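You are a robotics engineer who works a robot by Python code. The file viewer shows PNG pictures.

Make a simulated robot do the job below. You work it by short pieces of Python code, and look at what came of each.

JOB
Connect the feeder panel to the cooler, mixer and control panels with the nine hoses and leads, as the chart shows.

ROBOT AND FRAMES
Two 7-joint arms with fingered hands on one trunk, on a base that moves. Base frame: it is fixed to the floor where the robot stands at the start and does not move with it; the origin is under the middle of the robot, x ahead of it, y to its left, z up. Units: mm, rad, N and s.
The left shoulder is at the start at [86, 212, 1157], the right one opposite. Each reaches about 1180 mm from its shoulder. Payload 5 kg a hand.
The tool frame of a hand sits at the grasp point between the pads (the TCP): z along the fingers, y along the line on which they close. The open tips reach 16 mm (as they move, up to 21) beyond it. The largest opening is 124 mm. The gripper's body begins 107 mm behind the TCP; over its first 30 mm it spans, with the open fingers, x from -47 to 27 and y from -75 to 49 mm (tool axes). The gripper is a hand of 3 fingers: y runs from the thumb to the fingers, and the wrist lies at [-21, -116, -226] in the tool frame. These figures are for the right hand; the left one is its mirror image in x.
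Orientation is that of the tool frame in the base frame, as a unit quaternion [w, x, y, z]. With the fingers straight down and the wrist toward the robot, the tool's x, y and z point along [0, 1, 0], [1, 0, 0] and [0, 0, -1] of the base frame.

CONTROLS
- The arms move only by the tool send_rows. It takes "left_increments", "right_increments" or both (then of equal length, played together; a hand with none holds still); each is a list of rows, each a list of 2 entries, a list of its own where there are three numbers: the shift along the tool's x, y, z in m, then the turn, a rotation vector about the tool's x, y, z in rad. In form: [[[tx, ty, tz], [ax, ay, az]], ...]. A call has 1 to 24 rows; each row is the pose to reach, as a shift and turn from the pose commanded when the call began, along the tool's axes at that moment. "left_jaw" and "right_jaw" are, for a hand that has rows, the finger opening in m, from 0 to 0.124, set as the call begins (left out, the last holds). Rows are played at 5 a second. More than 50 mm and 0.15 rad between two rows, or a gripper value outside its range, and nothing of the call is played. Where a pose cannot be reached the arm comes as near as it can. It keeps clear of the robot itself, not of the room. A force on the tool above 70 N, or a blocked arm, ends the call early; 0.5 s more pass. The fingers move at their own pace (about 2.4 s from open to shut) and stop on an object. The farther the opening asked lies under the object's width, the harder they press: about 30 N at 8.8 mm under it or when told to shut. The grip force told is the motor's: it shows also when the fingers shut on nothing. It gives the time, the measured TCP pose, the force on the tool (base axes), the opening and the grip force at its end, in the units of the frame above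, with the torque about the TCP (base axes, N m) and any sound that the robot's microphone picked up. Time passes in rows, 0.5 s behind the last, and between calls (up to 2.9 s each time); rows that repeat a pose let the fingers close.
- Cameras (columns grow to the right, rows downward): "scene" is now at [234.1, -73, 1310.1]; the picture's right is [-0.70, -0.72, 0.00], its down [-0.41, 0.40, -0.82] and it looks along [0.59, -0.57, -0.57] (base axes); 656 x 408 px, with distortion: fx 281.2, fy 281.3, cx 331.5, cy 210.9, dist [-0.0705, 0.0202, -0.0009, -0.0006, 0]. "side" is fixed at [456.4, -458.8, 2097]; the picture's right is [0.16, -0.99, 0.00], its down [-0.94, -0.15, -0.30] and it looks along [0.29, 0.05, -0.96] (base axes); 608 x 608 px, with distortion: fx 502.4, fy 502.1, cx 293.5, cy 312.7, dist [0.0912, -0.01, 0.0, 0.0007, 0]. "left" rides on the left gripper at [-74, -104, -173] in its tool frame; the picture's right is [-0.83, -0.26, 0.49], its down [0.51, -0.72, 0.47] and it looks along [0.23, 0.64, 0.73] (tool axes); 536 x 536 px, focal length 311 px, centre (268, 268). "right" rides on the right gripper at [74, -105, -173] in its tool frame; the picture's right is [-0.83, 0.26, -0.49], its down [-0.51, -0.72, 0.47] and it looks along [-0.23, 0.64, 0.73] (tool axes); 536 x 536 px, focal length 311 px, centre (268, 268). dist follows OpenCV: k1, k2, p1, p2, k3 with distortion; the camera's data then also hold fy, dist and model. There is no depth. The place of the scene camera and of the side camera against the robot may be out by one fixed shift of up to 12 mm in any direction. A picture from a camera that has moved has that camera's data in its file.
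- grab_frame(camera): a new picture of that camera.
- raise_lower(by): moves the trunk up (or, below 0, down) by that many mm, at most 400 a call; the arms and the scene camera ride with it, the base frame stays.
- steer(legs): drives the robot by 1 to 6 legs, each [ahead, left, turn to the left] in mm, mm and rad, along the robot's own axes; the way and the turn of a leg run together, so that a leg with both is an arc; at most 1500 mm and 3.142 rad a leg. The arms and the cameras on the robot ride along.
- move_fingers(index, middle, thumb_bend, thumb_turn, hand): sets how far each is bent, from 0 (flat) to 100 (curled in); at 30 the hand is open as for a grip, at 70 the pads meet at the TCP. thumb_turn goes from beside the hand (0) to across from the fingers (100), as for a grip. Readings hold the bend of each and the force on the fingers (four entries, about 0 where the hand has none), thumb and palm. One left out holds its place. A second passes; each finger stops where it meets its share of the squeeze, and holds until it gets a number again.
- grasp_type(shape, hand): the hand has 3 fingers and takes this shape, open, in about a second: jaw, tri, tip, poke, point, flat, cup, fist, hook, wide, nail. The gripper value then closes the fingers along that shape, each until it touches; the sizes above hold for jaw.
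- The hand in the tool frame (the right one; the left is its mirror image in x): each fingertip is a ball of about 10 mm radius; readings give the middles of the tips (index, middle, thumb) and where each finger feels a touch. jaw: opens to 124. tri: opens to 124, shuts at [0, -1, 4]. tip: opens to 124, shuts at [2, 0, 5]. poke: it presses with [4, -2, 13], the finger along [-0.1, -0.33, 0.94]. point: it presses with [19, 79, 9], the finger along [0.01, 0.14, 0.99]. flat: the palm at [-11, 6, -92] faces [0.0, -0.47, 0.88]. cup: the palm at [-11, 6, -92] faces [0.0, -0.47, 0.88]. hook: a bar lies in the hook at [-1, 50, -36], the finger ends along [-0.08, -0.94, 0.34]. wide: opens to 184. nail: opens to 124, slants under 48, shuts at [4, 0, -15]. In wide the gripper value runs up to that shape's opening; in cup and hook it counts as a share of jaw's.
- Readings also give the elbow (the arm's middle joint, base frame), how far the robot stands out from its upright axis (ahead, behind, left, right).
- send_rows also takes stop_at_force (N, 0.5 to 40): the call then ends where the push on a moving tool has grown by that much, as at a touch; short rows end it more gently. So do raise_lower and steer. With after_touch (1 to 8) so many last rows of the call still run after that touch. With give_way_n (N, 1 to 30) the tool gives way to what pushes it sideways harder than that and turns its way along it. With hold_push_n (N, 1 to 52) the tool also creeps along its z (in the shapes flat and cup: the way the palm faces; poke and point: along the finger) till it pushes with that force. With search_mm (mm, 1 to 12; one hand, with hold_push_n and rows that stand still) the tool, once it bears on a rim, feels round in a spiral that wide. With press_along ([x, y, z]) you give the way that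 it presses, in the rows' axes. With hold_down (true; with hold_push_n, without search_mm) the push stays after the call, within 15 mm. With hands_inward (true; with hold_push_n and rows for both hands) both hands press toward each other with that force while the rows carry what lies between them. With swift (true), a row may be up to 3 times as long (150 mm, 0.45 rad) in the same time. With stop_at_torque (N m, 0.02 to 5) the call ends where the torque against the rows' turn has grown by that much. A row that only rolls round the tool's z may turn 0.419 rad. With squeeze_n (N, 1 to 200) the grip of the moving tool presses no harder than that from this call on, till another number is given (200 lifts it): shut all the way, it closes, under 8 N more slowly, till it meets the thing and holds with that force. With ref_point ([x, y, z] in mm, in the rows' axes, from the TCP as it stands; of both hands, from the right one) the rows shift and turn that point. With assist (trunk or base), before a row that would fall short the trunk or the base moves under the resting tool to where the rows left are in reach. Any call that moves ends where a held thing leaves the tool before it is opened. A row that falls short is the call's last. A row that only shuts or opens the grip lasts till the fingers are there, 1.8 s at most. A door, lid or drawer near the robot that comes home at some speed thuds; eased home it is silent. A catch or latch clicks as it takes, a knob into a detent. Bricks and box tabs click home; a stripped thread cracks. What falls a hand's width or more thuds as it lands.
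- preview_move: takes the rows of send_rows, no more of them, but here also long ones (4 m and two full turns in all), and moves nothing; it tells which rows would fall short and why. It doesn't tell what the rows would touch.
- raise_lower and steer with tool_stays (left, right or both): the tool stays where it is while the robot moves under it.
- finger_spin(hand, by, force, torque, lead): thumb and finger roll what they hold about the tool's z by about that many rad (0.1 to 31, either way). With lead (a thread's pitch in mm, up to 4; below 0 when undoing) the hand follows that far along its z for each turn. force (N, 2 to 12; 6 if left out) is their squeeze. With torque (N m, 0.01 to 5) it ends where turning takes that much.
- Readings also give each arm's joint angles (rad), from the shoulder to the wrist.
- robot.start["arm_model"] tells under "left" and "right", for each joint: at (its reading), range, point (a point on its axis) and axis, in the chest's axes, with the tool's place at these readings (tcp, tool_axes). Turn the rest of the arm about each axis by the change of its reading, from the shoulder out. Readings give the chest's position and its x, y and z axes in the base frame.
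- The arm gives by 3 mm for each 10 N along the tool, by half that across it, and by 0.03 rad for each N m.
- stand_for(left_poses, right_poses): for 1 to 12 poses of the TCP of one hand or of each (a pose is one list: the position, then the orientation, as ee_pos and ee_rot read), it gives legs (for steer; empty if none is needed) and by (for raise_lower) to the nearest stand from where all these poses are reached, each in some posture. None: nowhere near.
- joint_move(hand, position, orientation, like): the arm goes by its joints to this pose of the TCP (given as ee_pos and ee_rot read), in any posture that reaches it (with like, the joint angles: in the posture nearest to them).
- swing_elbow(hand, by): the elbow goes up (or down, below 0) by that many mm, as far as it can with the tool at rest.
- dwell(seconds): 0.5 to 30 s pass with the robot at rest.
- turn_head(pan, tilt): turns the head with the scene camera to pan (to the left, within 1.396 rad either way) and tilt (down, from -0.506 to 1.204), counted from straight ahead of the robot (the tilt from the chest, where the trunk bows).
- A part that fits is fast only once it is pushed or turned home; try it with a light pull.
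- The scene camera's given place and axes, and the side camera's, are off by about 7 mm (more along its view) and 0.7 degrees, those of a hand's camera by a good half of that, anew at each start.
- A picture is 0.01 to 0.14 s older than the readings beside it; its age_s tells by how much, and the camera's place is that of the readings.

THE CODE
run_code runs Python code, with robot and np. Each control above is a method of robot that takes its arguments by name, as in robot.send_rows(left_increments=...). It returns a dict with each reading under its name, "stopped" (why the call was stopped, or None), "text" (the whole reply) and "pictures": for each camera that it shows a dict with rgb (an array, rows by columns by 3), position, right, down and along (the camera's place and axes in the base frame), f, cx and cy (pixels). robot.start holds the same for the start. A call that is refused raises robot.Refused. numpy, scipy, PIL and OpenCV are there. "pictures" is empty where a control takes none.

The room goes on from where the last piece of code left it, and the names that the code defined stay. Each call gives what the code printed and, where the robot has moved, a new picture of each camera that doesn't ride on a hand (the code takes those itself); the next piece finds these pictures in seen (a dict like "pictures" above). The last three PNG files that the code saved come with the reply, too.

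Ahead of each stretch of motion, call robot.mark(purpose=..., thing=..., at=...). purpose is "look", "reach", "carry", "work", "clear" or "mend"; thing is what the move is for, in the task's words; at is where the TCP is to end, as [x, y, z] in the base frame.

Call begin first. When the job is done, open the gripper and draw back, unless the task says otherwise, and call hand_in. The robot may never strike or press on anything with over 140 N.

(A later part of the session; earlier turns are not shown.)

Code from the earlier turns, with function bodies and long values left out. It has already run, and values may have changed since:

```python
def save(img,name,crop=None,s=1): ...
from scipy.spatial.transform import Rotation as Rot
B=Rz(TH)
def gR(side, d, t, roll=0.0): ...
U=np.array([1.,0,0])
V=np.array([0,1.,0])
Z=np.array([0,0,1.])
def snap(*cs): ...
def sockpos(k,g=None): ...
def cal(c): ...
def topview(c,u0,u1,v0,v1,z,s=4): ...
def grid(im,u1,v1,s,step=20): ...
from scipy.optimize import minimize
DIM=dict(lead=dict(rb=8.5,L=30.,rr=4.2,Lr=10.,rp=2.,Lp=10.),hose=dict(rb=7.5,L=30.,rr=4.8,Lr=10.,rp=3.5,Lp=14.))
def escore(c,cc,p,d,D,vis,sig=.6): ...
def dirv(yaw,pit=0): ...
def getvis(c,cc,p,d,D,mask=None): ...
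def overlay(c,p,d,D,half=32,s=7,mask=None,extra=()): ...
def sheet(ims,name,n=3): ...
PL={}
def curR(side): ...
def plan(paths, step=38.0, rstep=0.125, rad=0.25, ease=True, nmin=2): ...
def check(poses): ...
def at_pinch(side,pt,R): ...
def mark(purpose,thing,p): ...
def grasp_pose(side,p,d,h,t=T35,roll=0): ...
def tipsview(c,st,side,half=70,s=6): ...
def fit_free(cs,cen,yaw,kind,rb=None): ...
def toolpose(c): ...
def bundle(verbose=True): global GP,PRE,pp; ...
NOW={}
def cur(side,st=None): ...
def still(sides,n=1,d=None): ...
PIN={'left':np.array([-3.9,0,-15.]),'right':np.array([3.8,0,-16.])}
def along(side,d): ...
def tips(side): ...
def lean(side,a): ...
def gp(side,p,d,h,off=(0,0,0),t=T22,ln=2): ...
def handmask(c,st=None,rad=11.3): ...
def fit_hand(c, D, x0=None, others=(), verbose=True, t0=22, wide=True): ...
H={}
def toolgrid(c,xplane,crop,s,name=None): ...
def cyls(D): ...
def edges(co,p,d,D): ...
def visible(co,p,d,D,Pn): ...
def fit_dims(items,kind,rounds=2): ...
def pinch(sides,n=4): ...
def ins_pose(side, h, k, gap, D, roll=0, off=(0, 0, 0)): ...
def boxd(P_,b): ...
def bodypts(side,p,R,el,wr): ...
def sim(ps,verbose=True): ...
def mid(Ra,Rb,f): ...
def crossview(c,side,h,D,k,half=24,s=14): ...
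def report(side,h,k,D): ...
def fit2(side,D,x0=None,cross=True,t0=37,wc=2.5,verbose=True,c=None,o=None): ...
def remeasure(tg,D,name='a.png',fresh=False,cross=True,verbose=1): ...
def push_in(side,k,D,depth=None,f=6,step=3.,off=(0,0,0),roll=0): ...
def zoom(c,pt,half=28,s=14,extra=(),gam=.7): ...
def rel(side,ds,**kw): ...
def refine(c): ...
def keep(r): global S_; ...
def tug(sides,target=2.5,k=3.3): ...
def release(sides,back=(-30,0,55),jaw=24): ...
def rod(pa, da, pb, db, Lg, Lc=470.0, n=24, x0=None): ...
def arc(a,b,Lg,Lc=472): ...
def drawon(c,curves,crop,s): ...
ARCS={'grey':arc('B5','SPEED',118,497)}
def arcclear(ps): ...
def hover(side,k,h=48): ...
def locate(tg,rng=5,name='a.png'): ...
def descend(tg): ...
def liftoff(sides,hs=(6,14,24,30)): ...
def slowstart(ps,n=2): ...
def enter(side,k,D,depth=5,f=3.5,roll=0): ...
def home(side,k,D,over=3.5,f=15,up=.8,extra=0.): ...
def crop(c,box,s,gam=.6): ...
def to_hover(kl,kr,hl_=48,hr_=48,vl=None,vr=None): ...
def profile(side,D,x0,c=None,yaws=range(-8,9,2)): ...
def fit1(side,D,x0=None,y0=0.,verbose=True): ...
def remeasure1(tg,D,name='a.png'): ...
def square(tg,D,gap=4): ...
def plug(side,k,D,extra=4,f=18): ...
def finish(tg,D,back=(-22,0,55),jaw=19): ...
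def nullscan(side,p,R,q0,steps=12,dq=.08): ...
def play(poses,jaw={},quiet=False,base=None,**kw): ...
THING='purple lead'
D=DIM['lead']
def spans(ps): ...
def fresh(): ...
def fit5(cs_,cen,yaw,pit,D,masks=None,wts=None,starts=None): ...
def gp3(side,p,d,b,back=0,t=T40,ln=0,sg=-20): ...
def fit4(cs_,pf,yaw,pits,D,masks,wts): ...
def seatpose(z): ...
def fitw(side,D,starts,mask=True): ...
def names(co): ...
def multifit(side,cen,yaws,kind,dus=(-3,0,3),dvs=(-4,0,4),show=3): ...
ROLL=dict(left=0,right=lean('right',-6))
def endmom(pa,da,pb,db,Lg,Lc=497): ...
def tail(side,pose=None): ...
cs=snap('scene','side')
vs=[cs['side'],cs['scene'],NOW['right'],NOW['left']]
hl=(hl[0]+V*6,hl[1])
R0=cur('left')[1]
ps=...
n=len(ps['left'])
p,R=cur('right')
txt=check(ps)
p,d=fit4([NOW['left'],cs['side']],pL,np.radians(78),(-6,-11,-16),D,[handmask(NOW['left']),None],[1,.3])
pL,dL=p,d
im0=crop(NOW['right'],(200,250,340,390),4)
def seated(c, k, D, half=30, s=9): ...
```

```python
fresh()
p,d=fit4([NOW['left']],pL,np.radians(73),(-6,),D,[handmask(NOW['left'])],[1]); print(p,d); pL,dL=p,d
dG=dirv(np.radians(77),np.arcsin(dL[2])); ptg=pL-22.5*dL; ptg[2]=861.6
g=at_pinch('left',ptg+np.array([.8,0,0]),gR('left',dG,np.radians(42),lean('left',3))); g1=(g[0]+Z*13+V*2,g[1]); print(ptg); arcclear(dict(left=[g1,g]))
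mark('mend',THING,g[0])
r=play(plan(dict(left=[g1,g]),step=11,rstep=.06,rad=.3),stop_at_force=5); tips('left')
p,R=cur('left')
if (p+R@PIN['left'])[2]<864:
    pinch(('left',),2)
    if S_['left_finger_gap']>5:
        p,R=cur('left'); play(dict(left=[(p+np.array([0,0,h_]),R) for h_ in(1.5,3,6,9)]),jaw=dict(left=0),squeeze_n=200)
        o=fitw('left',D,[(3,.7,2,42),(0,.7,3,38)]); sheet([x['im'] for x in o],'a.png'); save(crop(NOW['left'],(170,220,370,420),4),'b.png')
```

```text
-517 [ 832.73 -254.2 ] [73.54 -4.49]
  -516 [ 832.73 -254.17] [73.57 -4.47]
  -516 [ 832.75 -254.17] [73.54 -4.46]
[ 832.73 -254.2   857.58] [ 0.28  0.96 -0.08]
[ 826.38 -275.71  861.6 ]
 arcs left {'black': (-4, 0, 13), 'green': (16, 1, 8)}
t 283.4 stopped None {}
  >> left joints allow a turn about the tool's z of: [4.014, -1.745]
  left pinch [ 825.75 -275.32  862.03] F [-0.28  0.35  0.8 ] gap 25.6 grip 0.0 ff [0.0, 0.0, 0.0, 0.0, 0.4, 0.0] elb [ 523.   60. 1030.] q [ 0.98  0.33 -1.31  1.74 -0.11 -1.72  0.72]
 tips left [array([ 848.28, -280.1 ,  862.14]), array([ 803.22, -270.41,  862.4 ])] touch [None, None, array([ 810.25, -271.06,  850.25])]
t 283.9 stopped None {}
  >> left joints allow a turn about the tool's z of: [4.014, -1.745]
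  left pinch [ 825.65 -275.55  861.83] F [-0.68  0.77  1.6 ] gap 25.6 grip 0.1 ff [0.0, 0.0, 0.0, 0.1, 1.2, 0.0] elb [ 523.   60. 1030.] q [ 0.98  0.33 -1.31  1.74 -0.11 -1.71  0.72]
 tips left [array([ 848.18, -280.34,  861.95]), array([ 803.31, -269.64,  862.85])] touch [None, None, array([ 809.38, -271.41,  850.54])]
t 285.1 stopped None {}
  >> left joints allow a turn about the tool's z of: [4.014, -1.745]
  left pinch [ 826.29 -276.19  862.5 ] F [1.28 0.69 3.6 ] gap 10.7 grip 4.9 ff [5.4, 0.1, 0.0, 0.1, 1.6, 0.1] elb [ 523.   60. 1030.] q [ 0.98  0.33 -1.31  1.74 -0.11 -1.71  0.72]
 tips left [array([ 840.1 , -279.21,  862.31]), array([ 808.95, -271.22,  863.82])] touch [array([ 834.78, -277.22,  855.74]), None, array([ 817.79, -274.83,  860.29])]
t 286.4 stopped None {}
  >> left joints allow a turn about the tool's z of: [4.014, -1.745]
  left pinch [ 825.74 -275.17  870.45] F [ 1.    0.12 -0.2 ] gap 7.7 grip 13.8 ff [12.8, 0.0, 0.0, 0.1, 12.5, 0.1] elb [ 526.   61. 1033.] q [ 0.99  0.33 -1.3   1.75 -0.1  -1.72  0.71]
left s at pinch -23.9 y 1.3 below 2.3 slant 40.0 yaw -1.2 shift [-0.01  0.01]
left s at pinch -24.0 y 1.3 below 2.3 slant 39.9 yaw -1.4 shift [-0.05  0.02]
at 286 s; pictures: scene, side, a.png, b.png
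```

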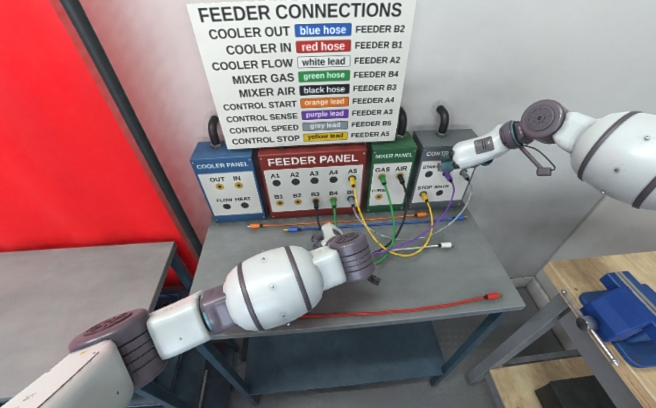

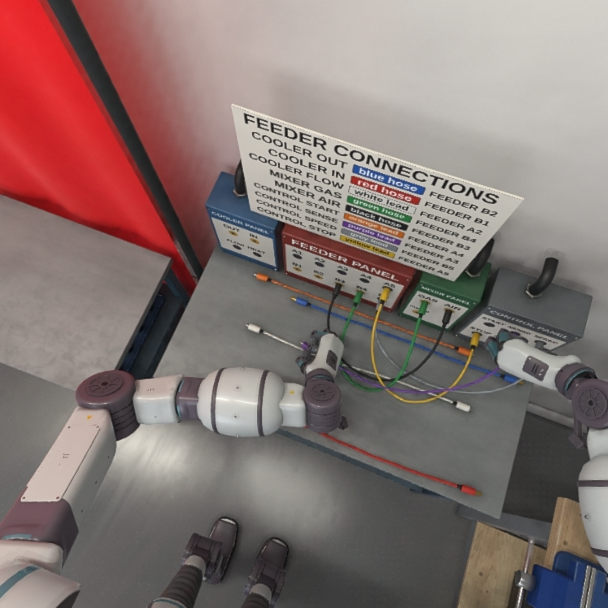

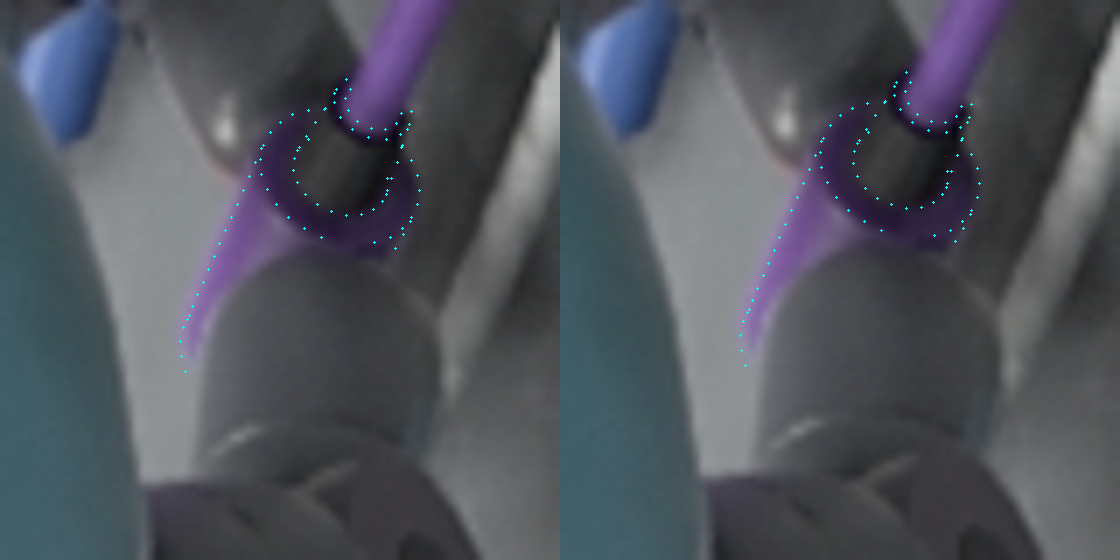

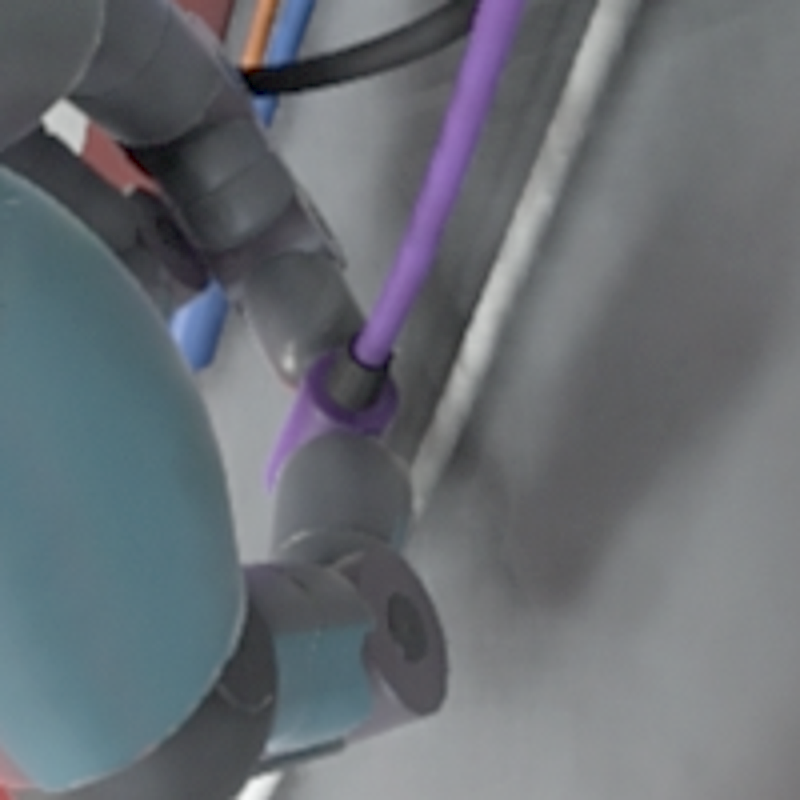

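```python
import time
H['left']=o[0]
def fastfit(side,D,x0,alts=(0,-5),verbose=True):
    c=NOW[side]; st=c['st']; cc=cal(c); p,R=toolpose(c); sg=1 if side=='right' else -1
    tp=np.array(st[side+'_fingertips'],float); midp=(tp[0]+tp[2])/2; mask=handmask(c)
    def pdT(x):
        t=x[3]/20; yw=x[4]/20; d=np.array([-sg*np.cos(t)*np.cos(yw),np.sin(yw),np.sin(t)*np.cos(yw)]); n=np.array([sg*np.sin(t),0,np.cos(t)])
        return midp+x[0]*d+np.array([0,x[1],0])+x[2]*n+18.5*d,d
    def pd(x): a,d=pdT(x); return p+R@a,R@d
    def cost(x,sig,vis): return -escore(c,cc,*pd(x),D,vis,sig)+4*(x[1]-.6)**2+2*((x[2]-x0[2]-.4)/1.5)**2+2*((x[0]-x0[0]+.5)/2)**2+3*(x[4]/.7)**2
    out=[]
    for a in alts:
        x=np.array(x0[:5],float)+[0,0,-a*.12,np.radians(a)*20,-x0[4]*.5]
        for sig in(1.,.6):
            vis=getvis(c,cc,*pd(x),D,mask)
            x=minimize(cost,x,args=(sig,vis),method='Nelder-Mead',options=dict(initial_simplex=np.vstack([x,x+np.eye(5)*.6]),xatol=.08,fatol=.3,maxfev=260)).x
        out.append(x)
    vis=getvis(c,cc,*pd(np.mean(out,0)),D,mask); cs_=[cost(x,.6,vis) for x in out]; x=out[int(np.argmin(cs_))]; a,d=pdT(x)
    if verbose: print(side,'s %.1f y %.1f below %.1f slant %.1f yaw %.1f'%(-18.5-x[0],x[1],x[2],np.degrees(x[3]/20),np.degrees(x[4]/20)),'score %.2f'%(-min(cs_)/vis.sum()))
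    return dict(x=np.r_[x,0,0],a=a,d=d,sc=-min(cs_)/vis.sum(),c=c,pd=pd(x),mask=mask)
def show(h,D): return overlay(h['c'],*h['pd'],D,40,7,h['mask'])
t0=time.time(); hh=fastfit('left',D,H['left']['x']); print(time.time()-t0); H['left']=hh
ROLL['left']=lean('left',-27)
el=ins_pose('left',H['left'],'A3',7.5,D,ROLL['left']); p,R=cur('left')
def plugR(side,yaw,pit,roll):
    h=H[side]; d=h['d']; y=np.array([0,1.,0]); y=y-d*(y@d); y/=np.linalg.norm(y)
    n=dirv(np.radians(yaw),np.radians(pit)); yw=np.cross(Z,n)*(1 if side=='right' else -1); yw/=np.linalg.norm(yw)
    yw=Rot.from_rotvec(n*lean(side,roll)).apply(yw)
    return np.array([n,yw,np.cross(n,yw)]).T@np.array([d,y,np.cross(d,y)])
w=dict(left=[at_pinch('left',(824,-256,912),plugR('left',72,2,-2)),at_pinch('left',(852,-260,980),plugR('left',52,14,-12)),at_pinch('left',(912,-279,1006),plugR('left',20,8,-24)),el])
ps=plan(w,step=34,rstep=.135,rad=.4); txt=check(ps); print(txt); sim(ps); arcclear(ps)
tS=sockpos('SENSE')-40*U
print([round(np.linalg.norm(tail('left',q_)[0]-tS)) for q_ in ps['left']])
print('y axis at end',el[1][:,1])
for q_ in ps['left'][2::3]+[el]:
    a_,b_=tail('left',q_); Q=rod(a_,b_,tS,-U,118,497); t_=(Q[1]-Q[0]); t_/=np.linalg.norm(t_); k_=2*(t_-b_)/(497/24)*1000
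    y_=q_[1][:,1]; dn=np.cross(y_,b_); dn*=np.sign(-dn[2]); print(np.round(a_),'tail-down %.1f lateral %.1f'%(k_@dn,k_@y_))
```

```text
left s -23.6 y 1.2 below 2.2 slant 40.5 yaw -0.7 score 4.29
0.2930600643157959
every row is in reach
left fingertips at the last pose, as now bent (base frame): [[865.0, -497.0, 995.0], [840.0, -503.0, 1053.0], [871.0, -473.0, 1012.0]]
 sim left joint margin 0.23 (j6) least clearance (50, 'panel', 11) elbow [ 614.  119. 1209.]
 arm to arm 259 row 10 (np.int64(8), np.int64(13)) rows 13 pinch span max 471
 arcs left {'black': (-4, 0, 13), 'green': (34, 0, 13)}
[446, 447, 444, 439, 434, 429, 424, 419, 415, 411, 408, 406, 405]
y axis at end [-0.01 -0.89 -0.45]
[ 826. -272.  932.] tail-down 3.2 lateral 8.3
[ 854. -275.  979.] tail-down 1.9 lateral 12.4
[ 891. -282.  998.] tail-down 1.2 lateral 17.1
[ 930. -287. 1003.] tail-down 0.3 lateral 21.6
[ 934. -287. 1003.] tail-down 0.1 lateral 22.2
at 286 s; pictures: scene, side
```

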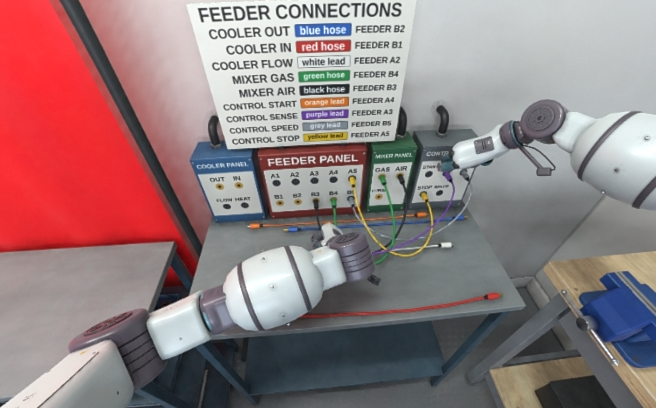

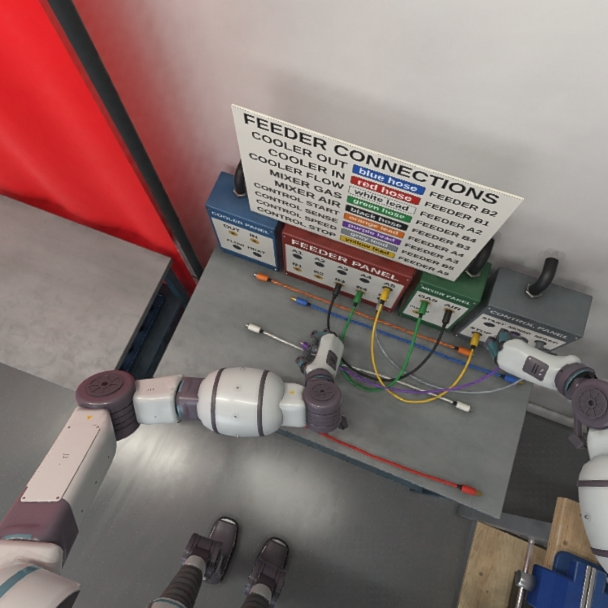

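```python
def tiperr(side,k,D):
    p,R=cur(side); h=H[side]; return p+R@(h['a']+D['Lp']*h['d'])-sockpos(k)
def quickplug(side,k,D,extra=3,ims=None):
    ims=[] if ims is None else ims
    for tr in range(2):
        H[side]=fastfit(side,D,H[side]['x']); report(side,H[side],k,D); ims.append(H[side]); e=tiperr(side,k,D)
        if H[side]['sc']<2.5 or np.hypot(e[1],e[2])>8 or np.degrees(H[side]['x'][3]/20)<25: print('doubt'); return False
        if tr and e[0]>3 and np.hypot(e[1],e[2])<2.5: break
        r=enter(side,k,D,depth=5.5,roll=ROLL[side],f=4)
        if r['stopped'] and 'left the tool' in r['stopped']: return False
        if not r['stopped']: break
    else: return False
    r=home(side,k,D,extra=extra,f=18,over=4)
    return 'snap' in str(r.get('heard',''))
mark('mend',THING,el[0])
r=play(ps); ims=[]
if not r['stopped']:
    ok2=quickplug('left','A3',D,ims=ims); print('A3',ok2)
sheet([show(h_,D) for h_ in ims]+[crop(NOW['left'],(200,250,340,390),4)],'a.png',3); save(np.hstack([NOW['left']['rgb'],NOW['right']['rgb']]),'c.png')
```

```text
t 289.5 stopped None {}
  >> left joints allow a turn about the tool's z of: [2.967, -4.014]
  left pinch [ 950.23 -287.67 1003.27] F [-0.73  0.04 -0.7 ] gap 6.0 grip 13.4 ff [20.3, 0.0, 0.0, 0.0, 19.9, 0.0] elb [ 614.  117. 1204.] q [ 1.43  0.45 -1.38  1.62  0.86 -1.14 -0.76]
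left s -23.1 y 0.6 below 1.6 slant 39.3 yaw -1.1 score 5.39
  left A3 tip-socket [-8.8   1.75  0.1 ] yaw 0.2 pitch 0.7
t 291.7 stopped None {}
  >> left joints allow a turn about the tool's z of: [2.967, -4.189]
  left pinch [ 964.58 -289.76 1003.4 ] F [-2.49  1.09  0.6 ] gap 6.5 grip 24.2 ff [15.4, 0.0, 0.0, 0.1, 16.5, 0.0] elb [ 615.  109. 1208.] q [ 1.43  0.43 -1.37  1.57  0.89 -1.13 -0.8 ]
  left A3 tip-socket [ 5.55 -0.57 -0.01] yaw -0.2 pitch 0.3
t 293.2 stopped None {'heard': 'snap'}
  >> left joints allow a turn about the tool's z of: [2.967, -4.363]
  >> heard: snap
  left pinch [ 972.   -290.65 1003.29] F [-8.73 -0.8  -3.2 ] gap 5.5 grip 29.7 ff [29.8, 0.0, 0.0, 0.1, 27.7, 0.1] elb [ 617.  109. 1204.] q [ 1.43  0.43 -1.38  1.57  0.84 -1.1  -0.79]
  left A3 tip-socket [12.97 -1.47  1.46] yaw -0.3 pitch 2.9
A3 True
at 293 s; pictures: scene, side, a.png, c.png
```

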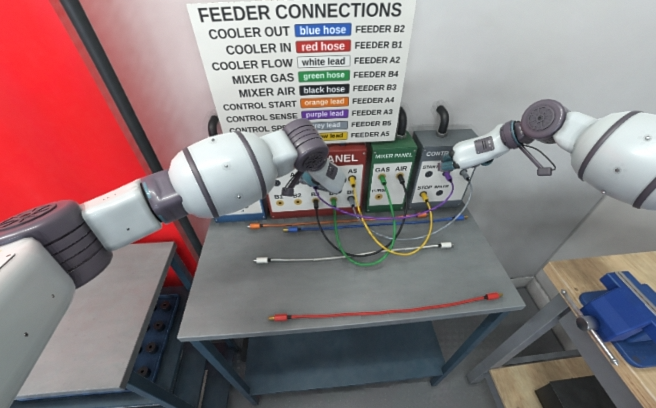

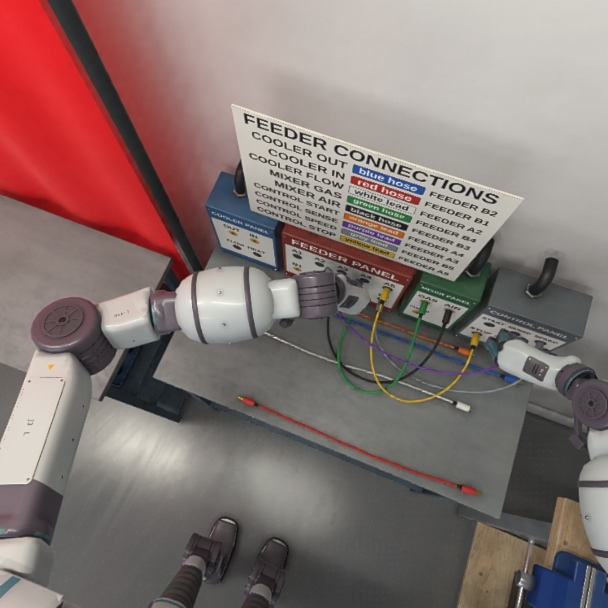

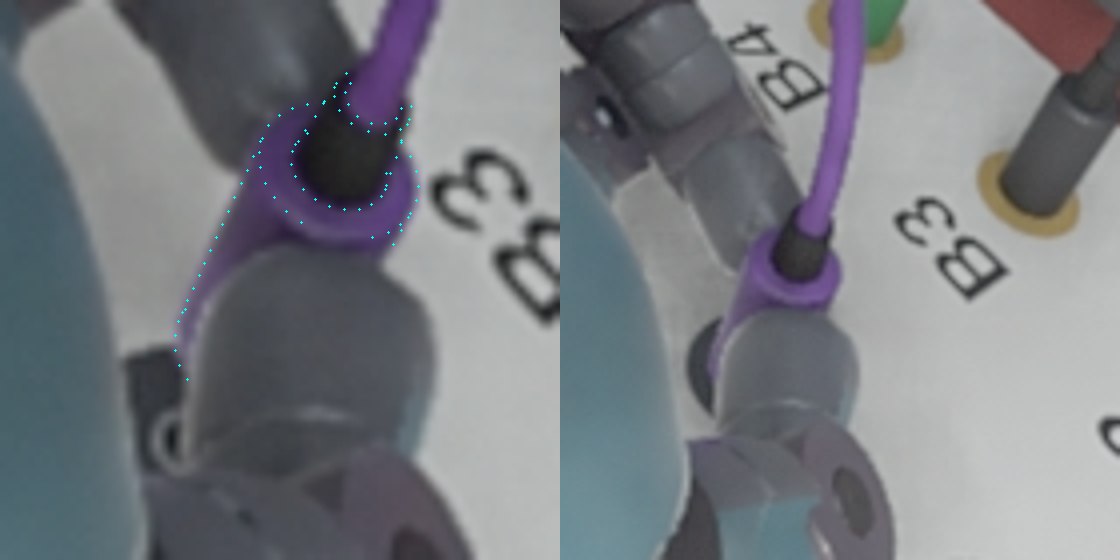

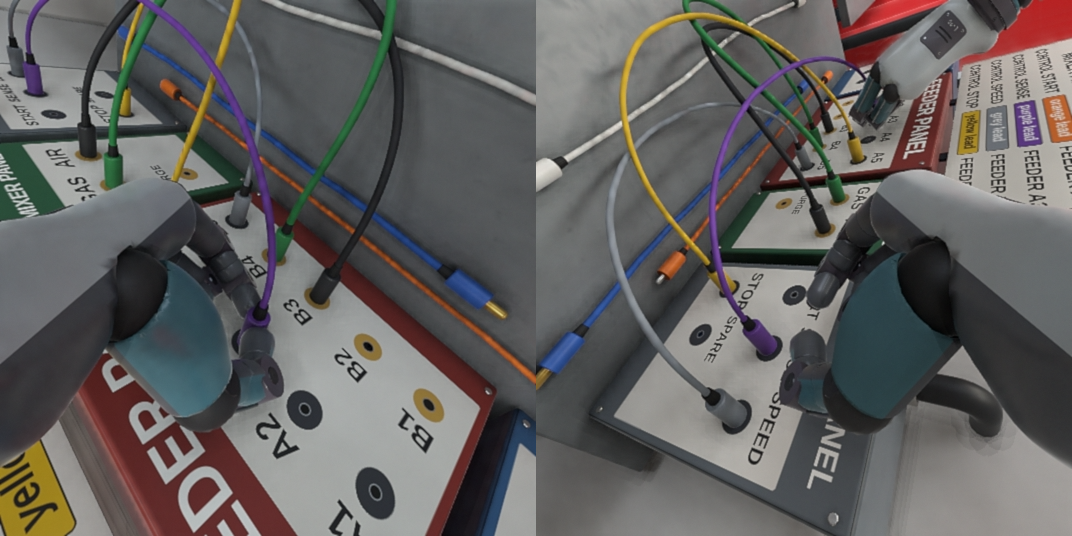

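```python
TG=dict(left='A3'); finish(TG,D,back=(-22,-20,50))
cs=snap('scene','side')
sheet([seated(NOW['left'],'A3',D,40,7),seated(NOW['left'],'SENSE',D,20,14),seated(NOW['left'],'SPEED',D,20,14),seated(NOW['right'],'SENSE',D,40,7),seated(NOW['right'],'A3',D,20,14),seated(NOW['right'],'A5',D,20,14)],'a.png',3)
save(grid(topview(cs['side'],780,1010,-330,130,857,3),1010,130,3,20),'b.png')
```

```text
t 294.2 stopped None {}
  >> left joints allow a turn about the tool's z of: [2.967, -4.363]
  left pinch [ 971.31 -289.35 1003.37] F [ 2.53 -2.21 -1.9 ] gap 5.2 grip 29.9 ff [28.4, 0.0, 0.0, 0.0, 24.8, 0.0] elb [ 616.  111. 1206.] q [ 1.43  0.43 -1.38  1.58  0.83 -1.1  -0.79]
  left A3 tip-socket [11.42  0.08  0.56] yaw -0.0 pitch 1.1
stayed home True
{'left': 20.0}
t 297.4 stopped None {}
  >> left joints allow a turn about the tool's z of: [2.967, -3.84]
  left pinch [ 948.53 -311.08 1053.21] F [-0.04  0.2  -0.1 ] gap 19.0 grip 0.0 ff [0.0, 0.0, 0.0, 0.0, 0.2, 0.0] elb [ 623.  105. 1226.] q [ 1.47  0.42 -1.35  1.66  0.85 -1.2  -0.74]
A3 offset [-0.02  0.17 -0.02] [0.19 3.11] -528
SENSE offset [-1.64 -0.02 -0.11] [-1.05  1.91] -545
SPEED offset [-0.2   0.01 -0.03] [0.53 1.57] -533
SENSE offset [-0.99 -0.02  0.05] [-0.35  1.54] -533
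A3 offset [-0.02  0.03  0.32] [-2.53  0.53] -578
A5 offset [-0.99  0.18  0.38] [-1.77  2.58] -566
at 297 s; pictures: scene, side, a.png, b.png
```

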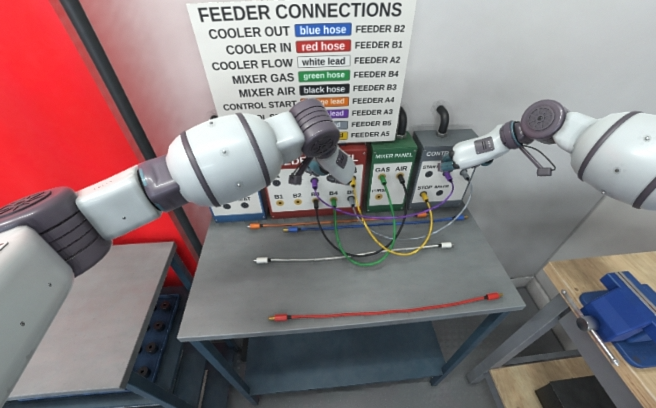

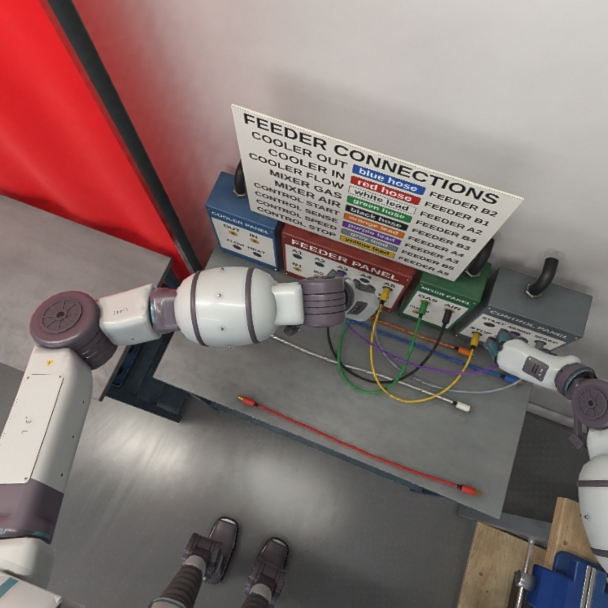

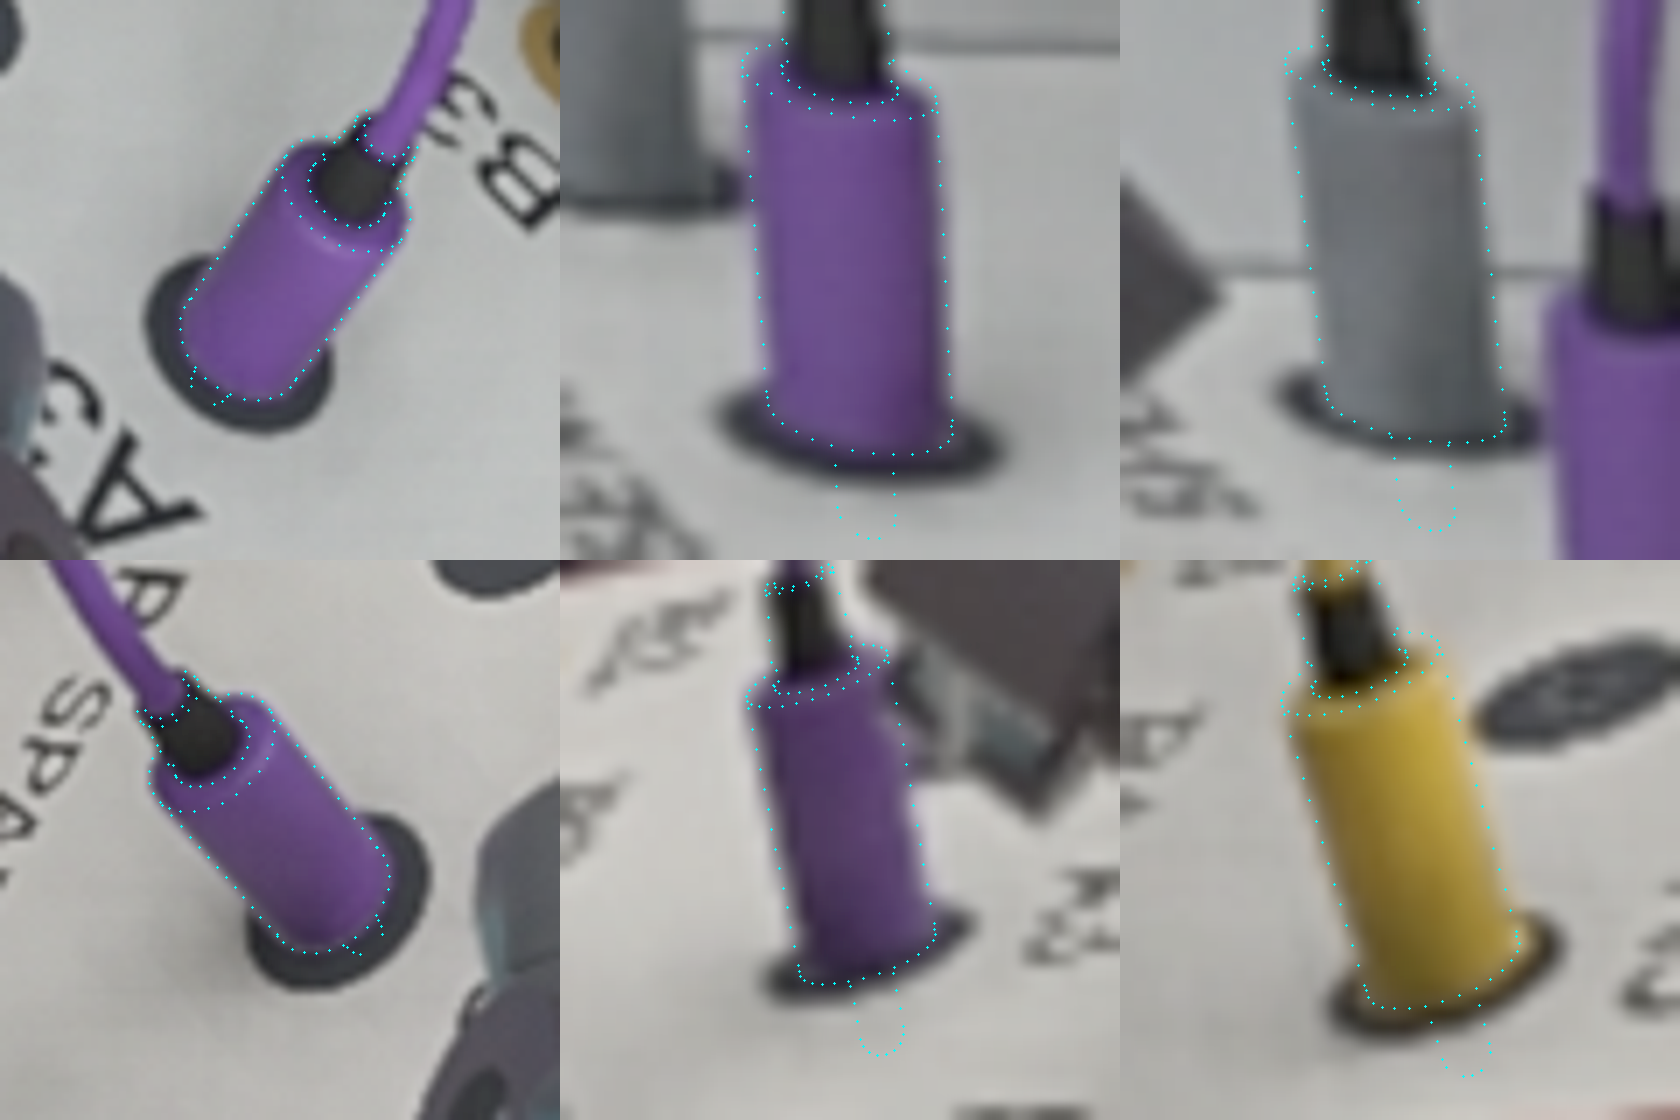

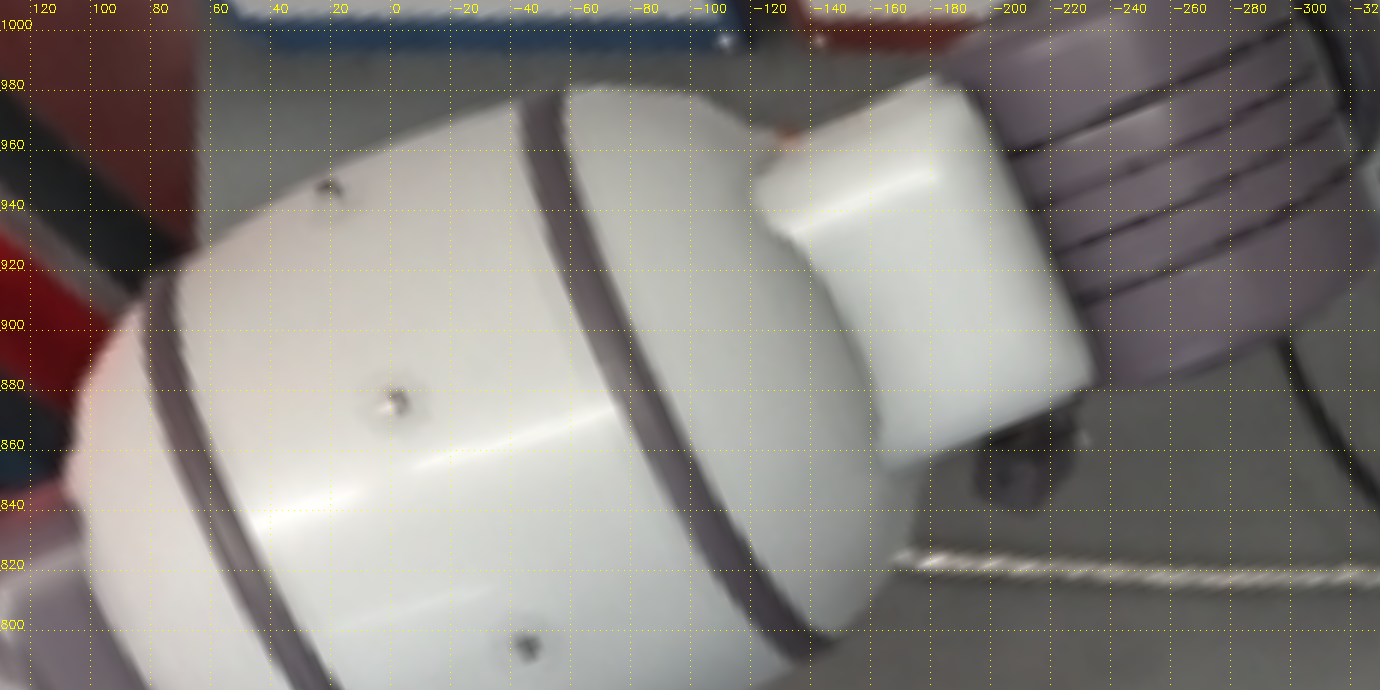

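```python
Q=arc('A3','SENSE',118,497); Q[:,2]+=30*np.sin(np.linspace(0,np.pi,len(Q)))**2; ARCS['purple']=Q
THING='orange lead'; D=DIM['lead']
Rk=gR('left',U,np.radians(42),lean('left',-2)); R0=cur('left')[1]
ps=plan(dict(left=[at_pinch('left',(925,-205,1045),mid(R0,Rk,.45)),at_pinch('left',(940,-150,960),Rk),at_pinch('left',(958,-147,895),Rk)]),step=40,rstep=.12,rad=.4)
txt=check(ps); print(txt); sim(ps); arcclear(ps); sim(dict(left=[at_pinch('left',(976,-147,862),Rk)])); assert txt.startswith('every row')
mark('reach',THING,at_pinch('left',(976,-147,862),Rk)[0])
r=play(ps)
save(grid(topview(NOW['left'],900,1000,-260,-60,854,5),1000,-60,5,10),'b.png'); save(crop(NOW['left'],(0,0,536,536),2,.8),'c.png'); tips('left')
```

```text
every row is in reach
left fingertips at the last pose, as now bent (base frame): [[899.0, -367.0, 894.0], [889.0, -342.0, 939.0], [908.0, -328.0, 898.0]]
 sim left joint margin 0.72 (j4) least clearance (45, 'panel', 11) elbow [ 499.  241. 1145.]
 arm to arm 256 row 0 (np.int64(8), np.int64(8)) rows 9 pinch span max 566
 arcs left {'purple': (34, 1, 13)}
 sim left joint margin 1.05 (j4) least clearance (27, 'panel', 11) elbow [ 520.  228. 1160.]
 arm to arm 449 row 0 (np.int64(8), np.int64(13)) rows 1 pinch span max 578
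t 299.9 stopped None {}
  >> left joints allow a turn about the tool's z of: [3.491, -1.92]
  left pinch [ 957.2  -148.15  897.32] F [-0.8 -1.  -0.4] gap 18.8 grip 0.0 ff [0.1, 0.0, 0.1, 0.0, 0.0, 0.0] elb [ 500.  242. 1148.] q [ 1.16  0.75 -1.26  1.57  1.2  -0.53 -1.12]
 tips left [array([ 956.63, -168.87,  894.8 ]), array([ 957.26, -127.82,  899.5 ])] touch []
at 300 s; pictures: scene, side, b.png, c.png
```

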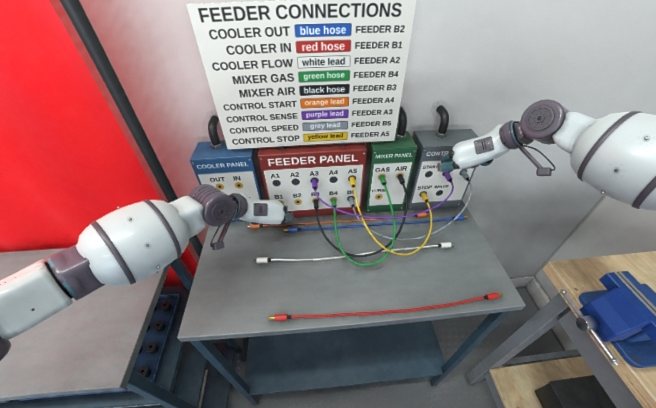

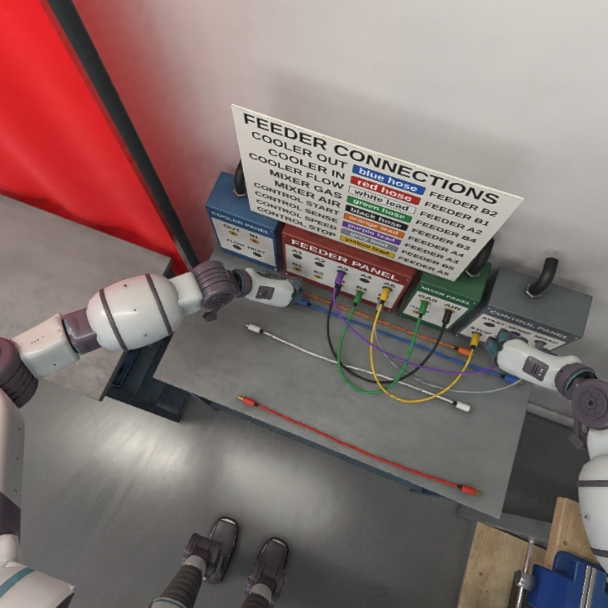

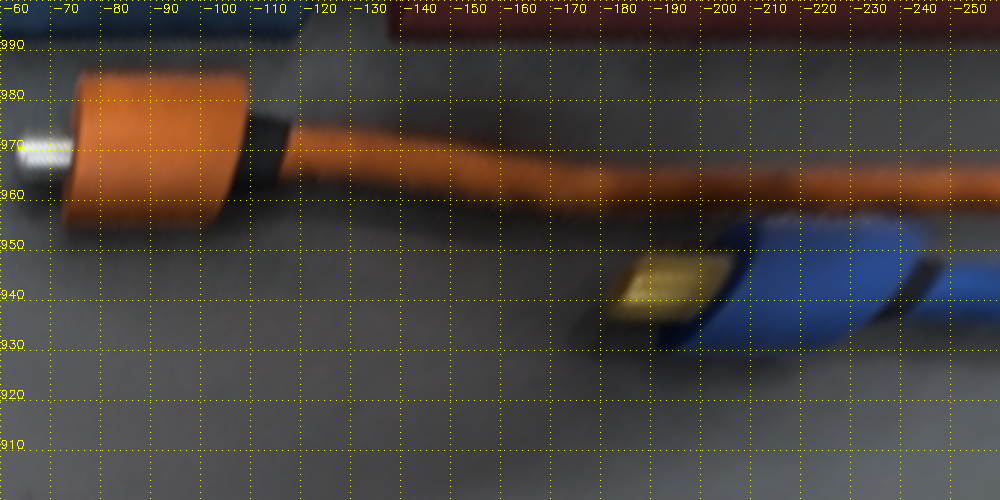

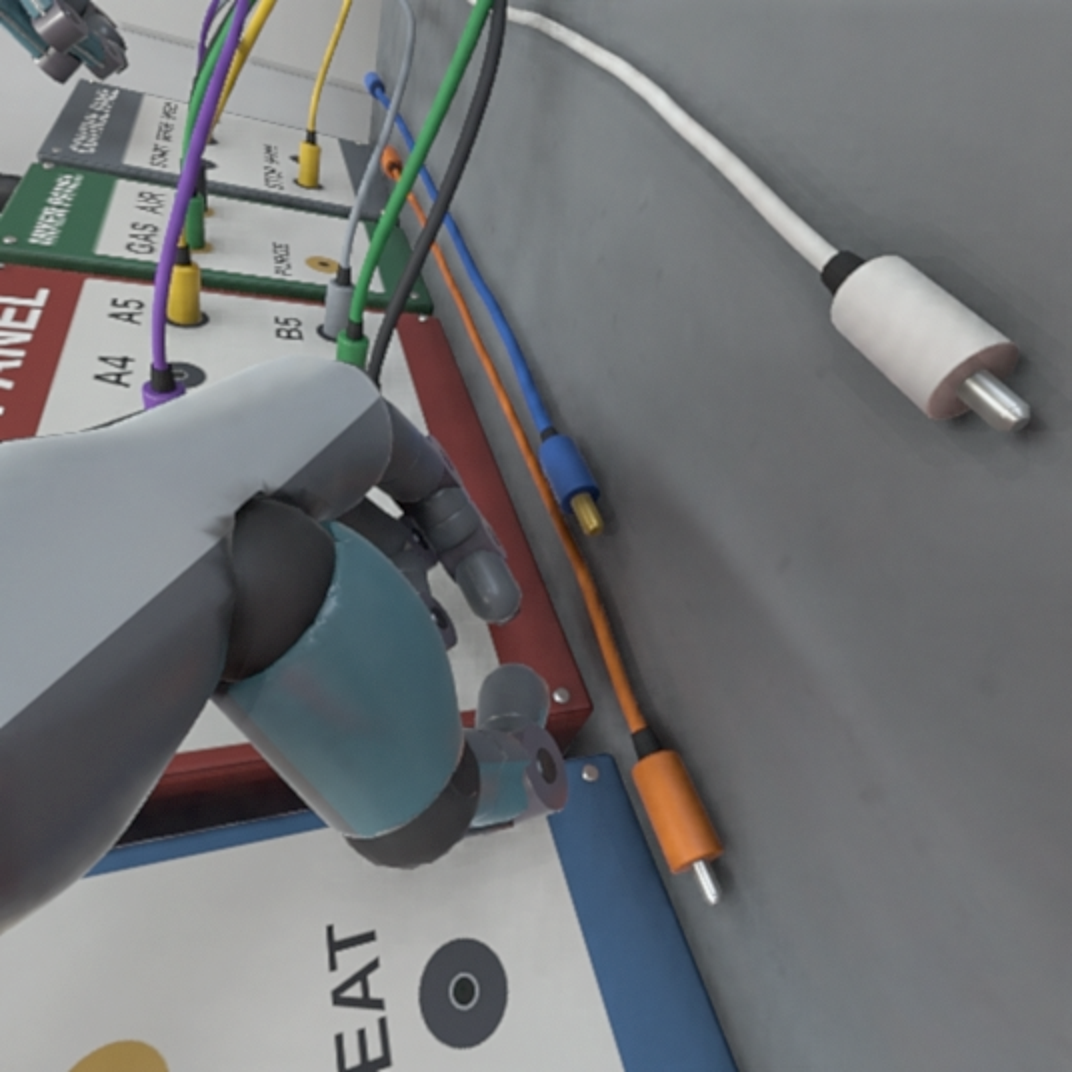

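```python
r=play(plan(dict(left=[at_pinch('left',(973,-147,881),Rk),at_pinch('left',(976,-147,865.6),Rk)]),step=9,rad=.3),stop_at_force=4); tips('left')
p,R=cur('left'); pt=p+R@PIN['left']; im0=crop(NOW['left'],(170,220,400,450),3)
if pt[2]<868:
    mark('work',THING,at_pinch('left',(912,-147,866),Rk)[0])
    r=play(plan(dict(left=[at_pinch('left',(912,-145,pt[2]+.3),Rk)]),step=13)); tips('left')
save(np.hstack([im0,crop(NOW['left'],(170,220,400,450),3)]),'a.png'); save(grid(topview(NOW['left'],850,1000,-280,-40,856,4),1000,-40,4,20),'b.png')
```

```text
t 301.9 stopped None {}
  >> left joints allow a turn about the tool's z of: [3.491, -1.92]
  left pinch [ 976.09 -144.51  864.47] F [-0.64 -0.35  0.5 ] gap 18.8 grip 0.1 ff [0.0, 0.1, 0.0, 0.1, 0.1, 0.0] elb [ 503.  225. 1134.] q [ 1.15  0.7  -1.27  1.47  1.28 -0.49 -1.23]
 tips left [array([ 975.51, -165.24,  861.95]), array([ 976.16, -124.18,  866.63])] touch []
t 304.5 stopped None {}
  >> left joints allow a turn about the tool's z of: [3.665, -1.92]
  left pinch [ 913.17 -145.47  864.85] F [-1.   -0.12  2.2 ] gap 18.5 grip 0.1 ff [0.0, 0.0, 0.0, 0.0, 0.8, 0.0] elb [ 471.  260. 1131.] q [ 1.08  0.79 -1.26  1.66  1.09 -0.49 -1.03]
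 tips left [array([ 913.8 , -164.71,  862.53]), array([ 913.24, -125.13,  866.88])] touch [None, None, array([ 916.82, -102.78,  865.67])]
at 304 s; pictures: scene, side, a.png, b.png
```

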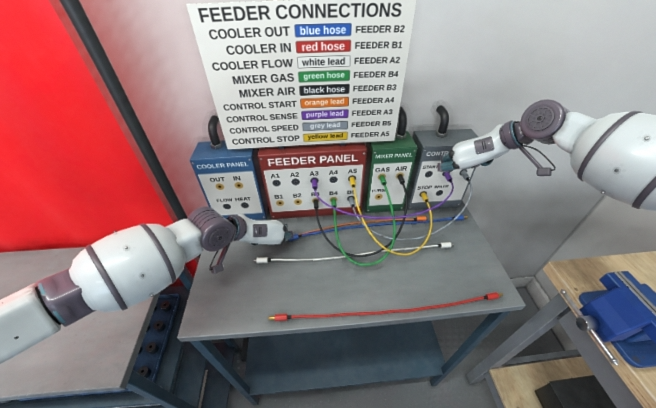

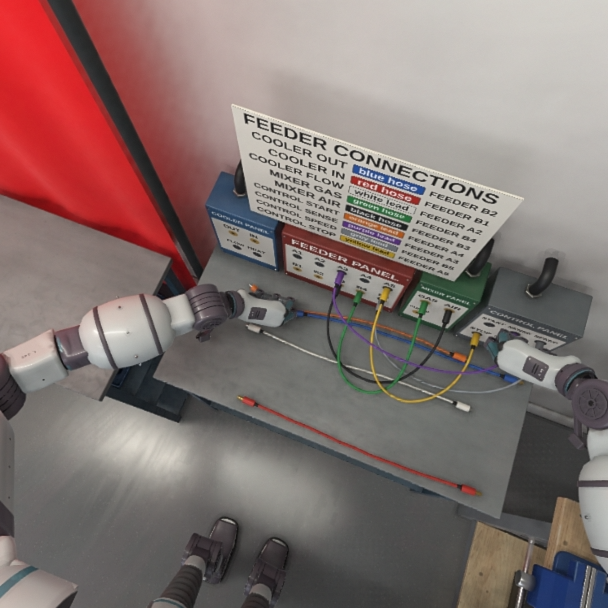

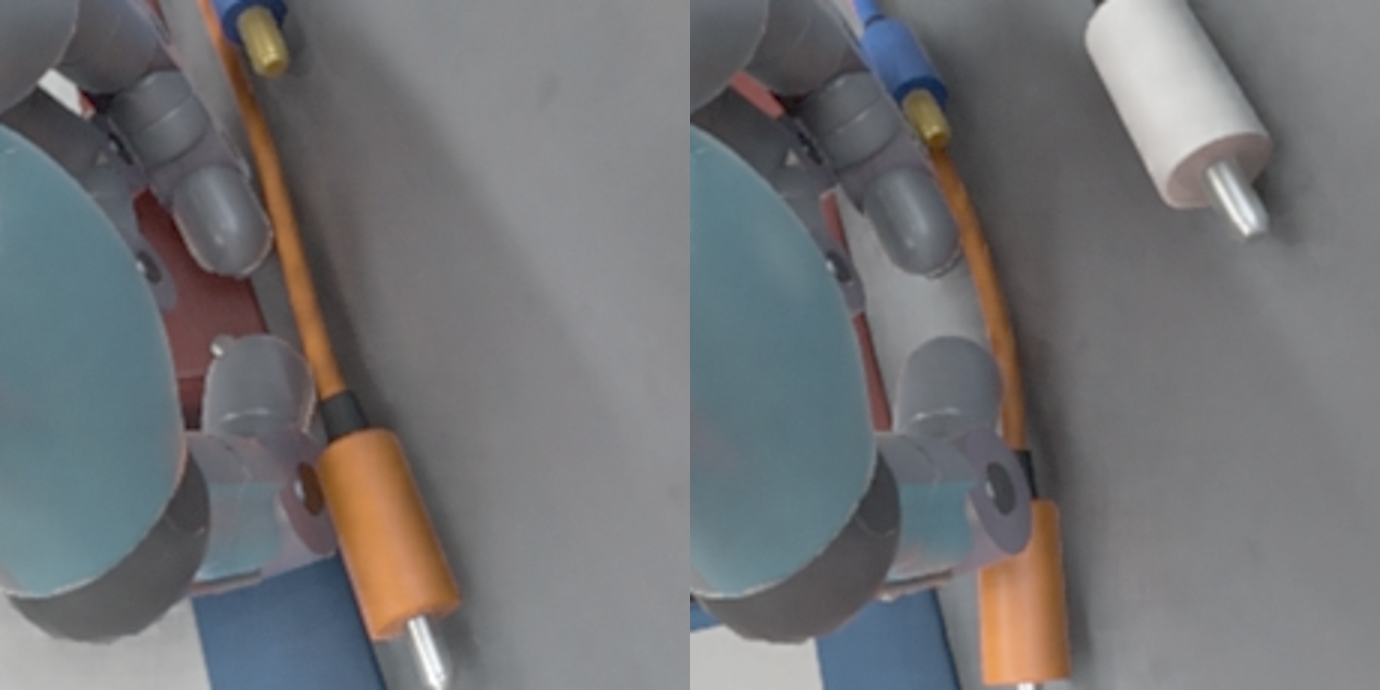

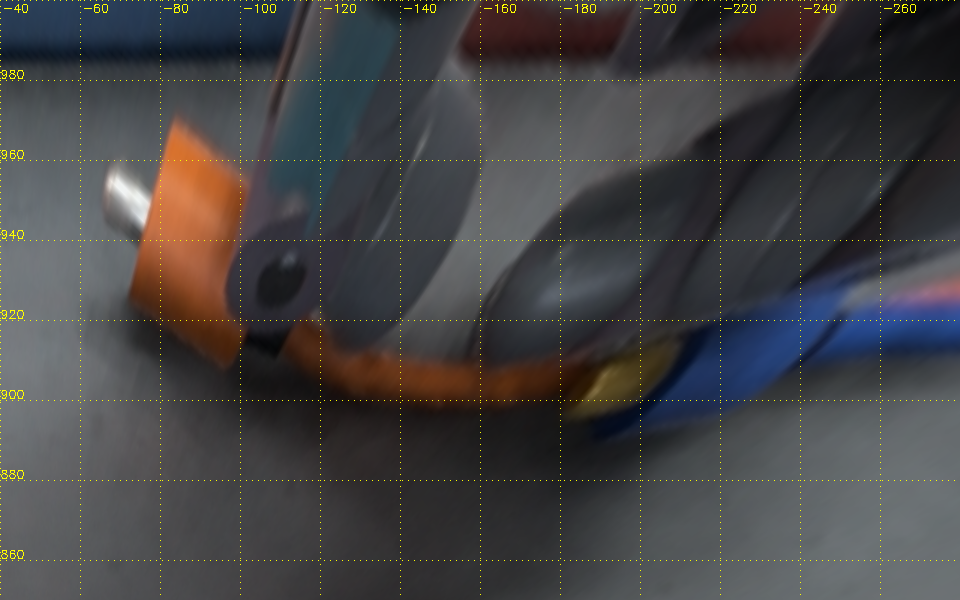

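```python
p,R=cur('left'); pt=p+R@PIN['left']
dO=dirv(np.radians(62)); PL['orL']=(np.array([916,-92,857.6])+15*dO,dO); hl=hover('left','orL',50)
mark('work',THING,at_pinch('left',pt+[-14,0,0],R)[0])
w=[at_pinch('left',pt+[-7,0,.3],R),at_pinch('left',pt+[-14,0,.5],R),at_pinch('left',pt+[-10,0,8],R),at_pinch('left',pt+[-4,4,24],R)]
p1=plan(dict(left=[hl]),step=20,rstep=.13)['left']; a_=w[-1]; n=9
fs=[.1,.23,.37,.51,.65,.78,.89,.97,1]
pa=a_[0]+a_[1]@PIN['left']; pb=hl[0]+hl[1]@PIN['left']
w+=[at_pinch('left',pa+(pb-pa)*f+Z*14*np.sin(np.pi*f),mid(a_[1],hl[1],f)) for f in fs]
ps=dict(left=w); txt=check(ps); print(txt); sim(ps); assert txt.startswith('every row')
r=play(ps,jaw=dict(left=23))
save(grid(topview(NOW['left'],860,1000,-260,-40,857.6,4),1000,-40,4,20),'b.png')
```

```text
every row is in reach
left fingertips at the last pose, as now bent (base frame): [[884.0, -303.0, 900.0], [856.0, -297.0, 943.0], [855.0, -278.0, 900.0]]
 sim left joint margin 0.67 (j4) least clearance (36, 'table', 11) elbow [ 430.  165. 1009.]
 arm to arm 446 row 12 (np.int64(5), np.int64(8)) rows 13 pinch span max 613
Traceback (most recent call last):
  File "code137", line 10, in <module>
    r=play(ps,jaw=dict(left=23))
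  File "code89", line 7, in play
    r=keep(robot.send_rows(**args,**kw))
           ~~~~~~~~~~~~~~~^^^^^^^^^^^^^
Refused: row 7 steps farther than a row can; nothing moved
at 304 s; pictures: scene, side
```

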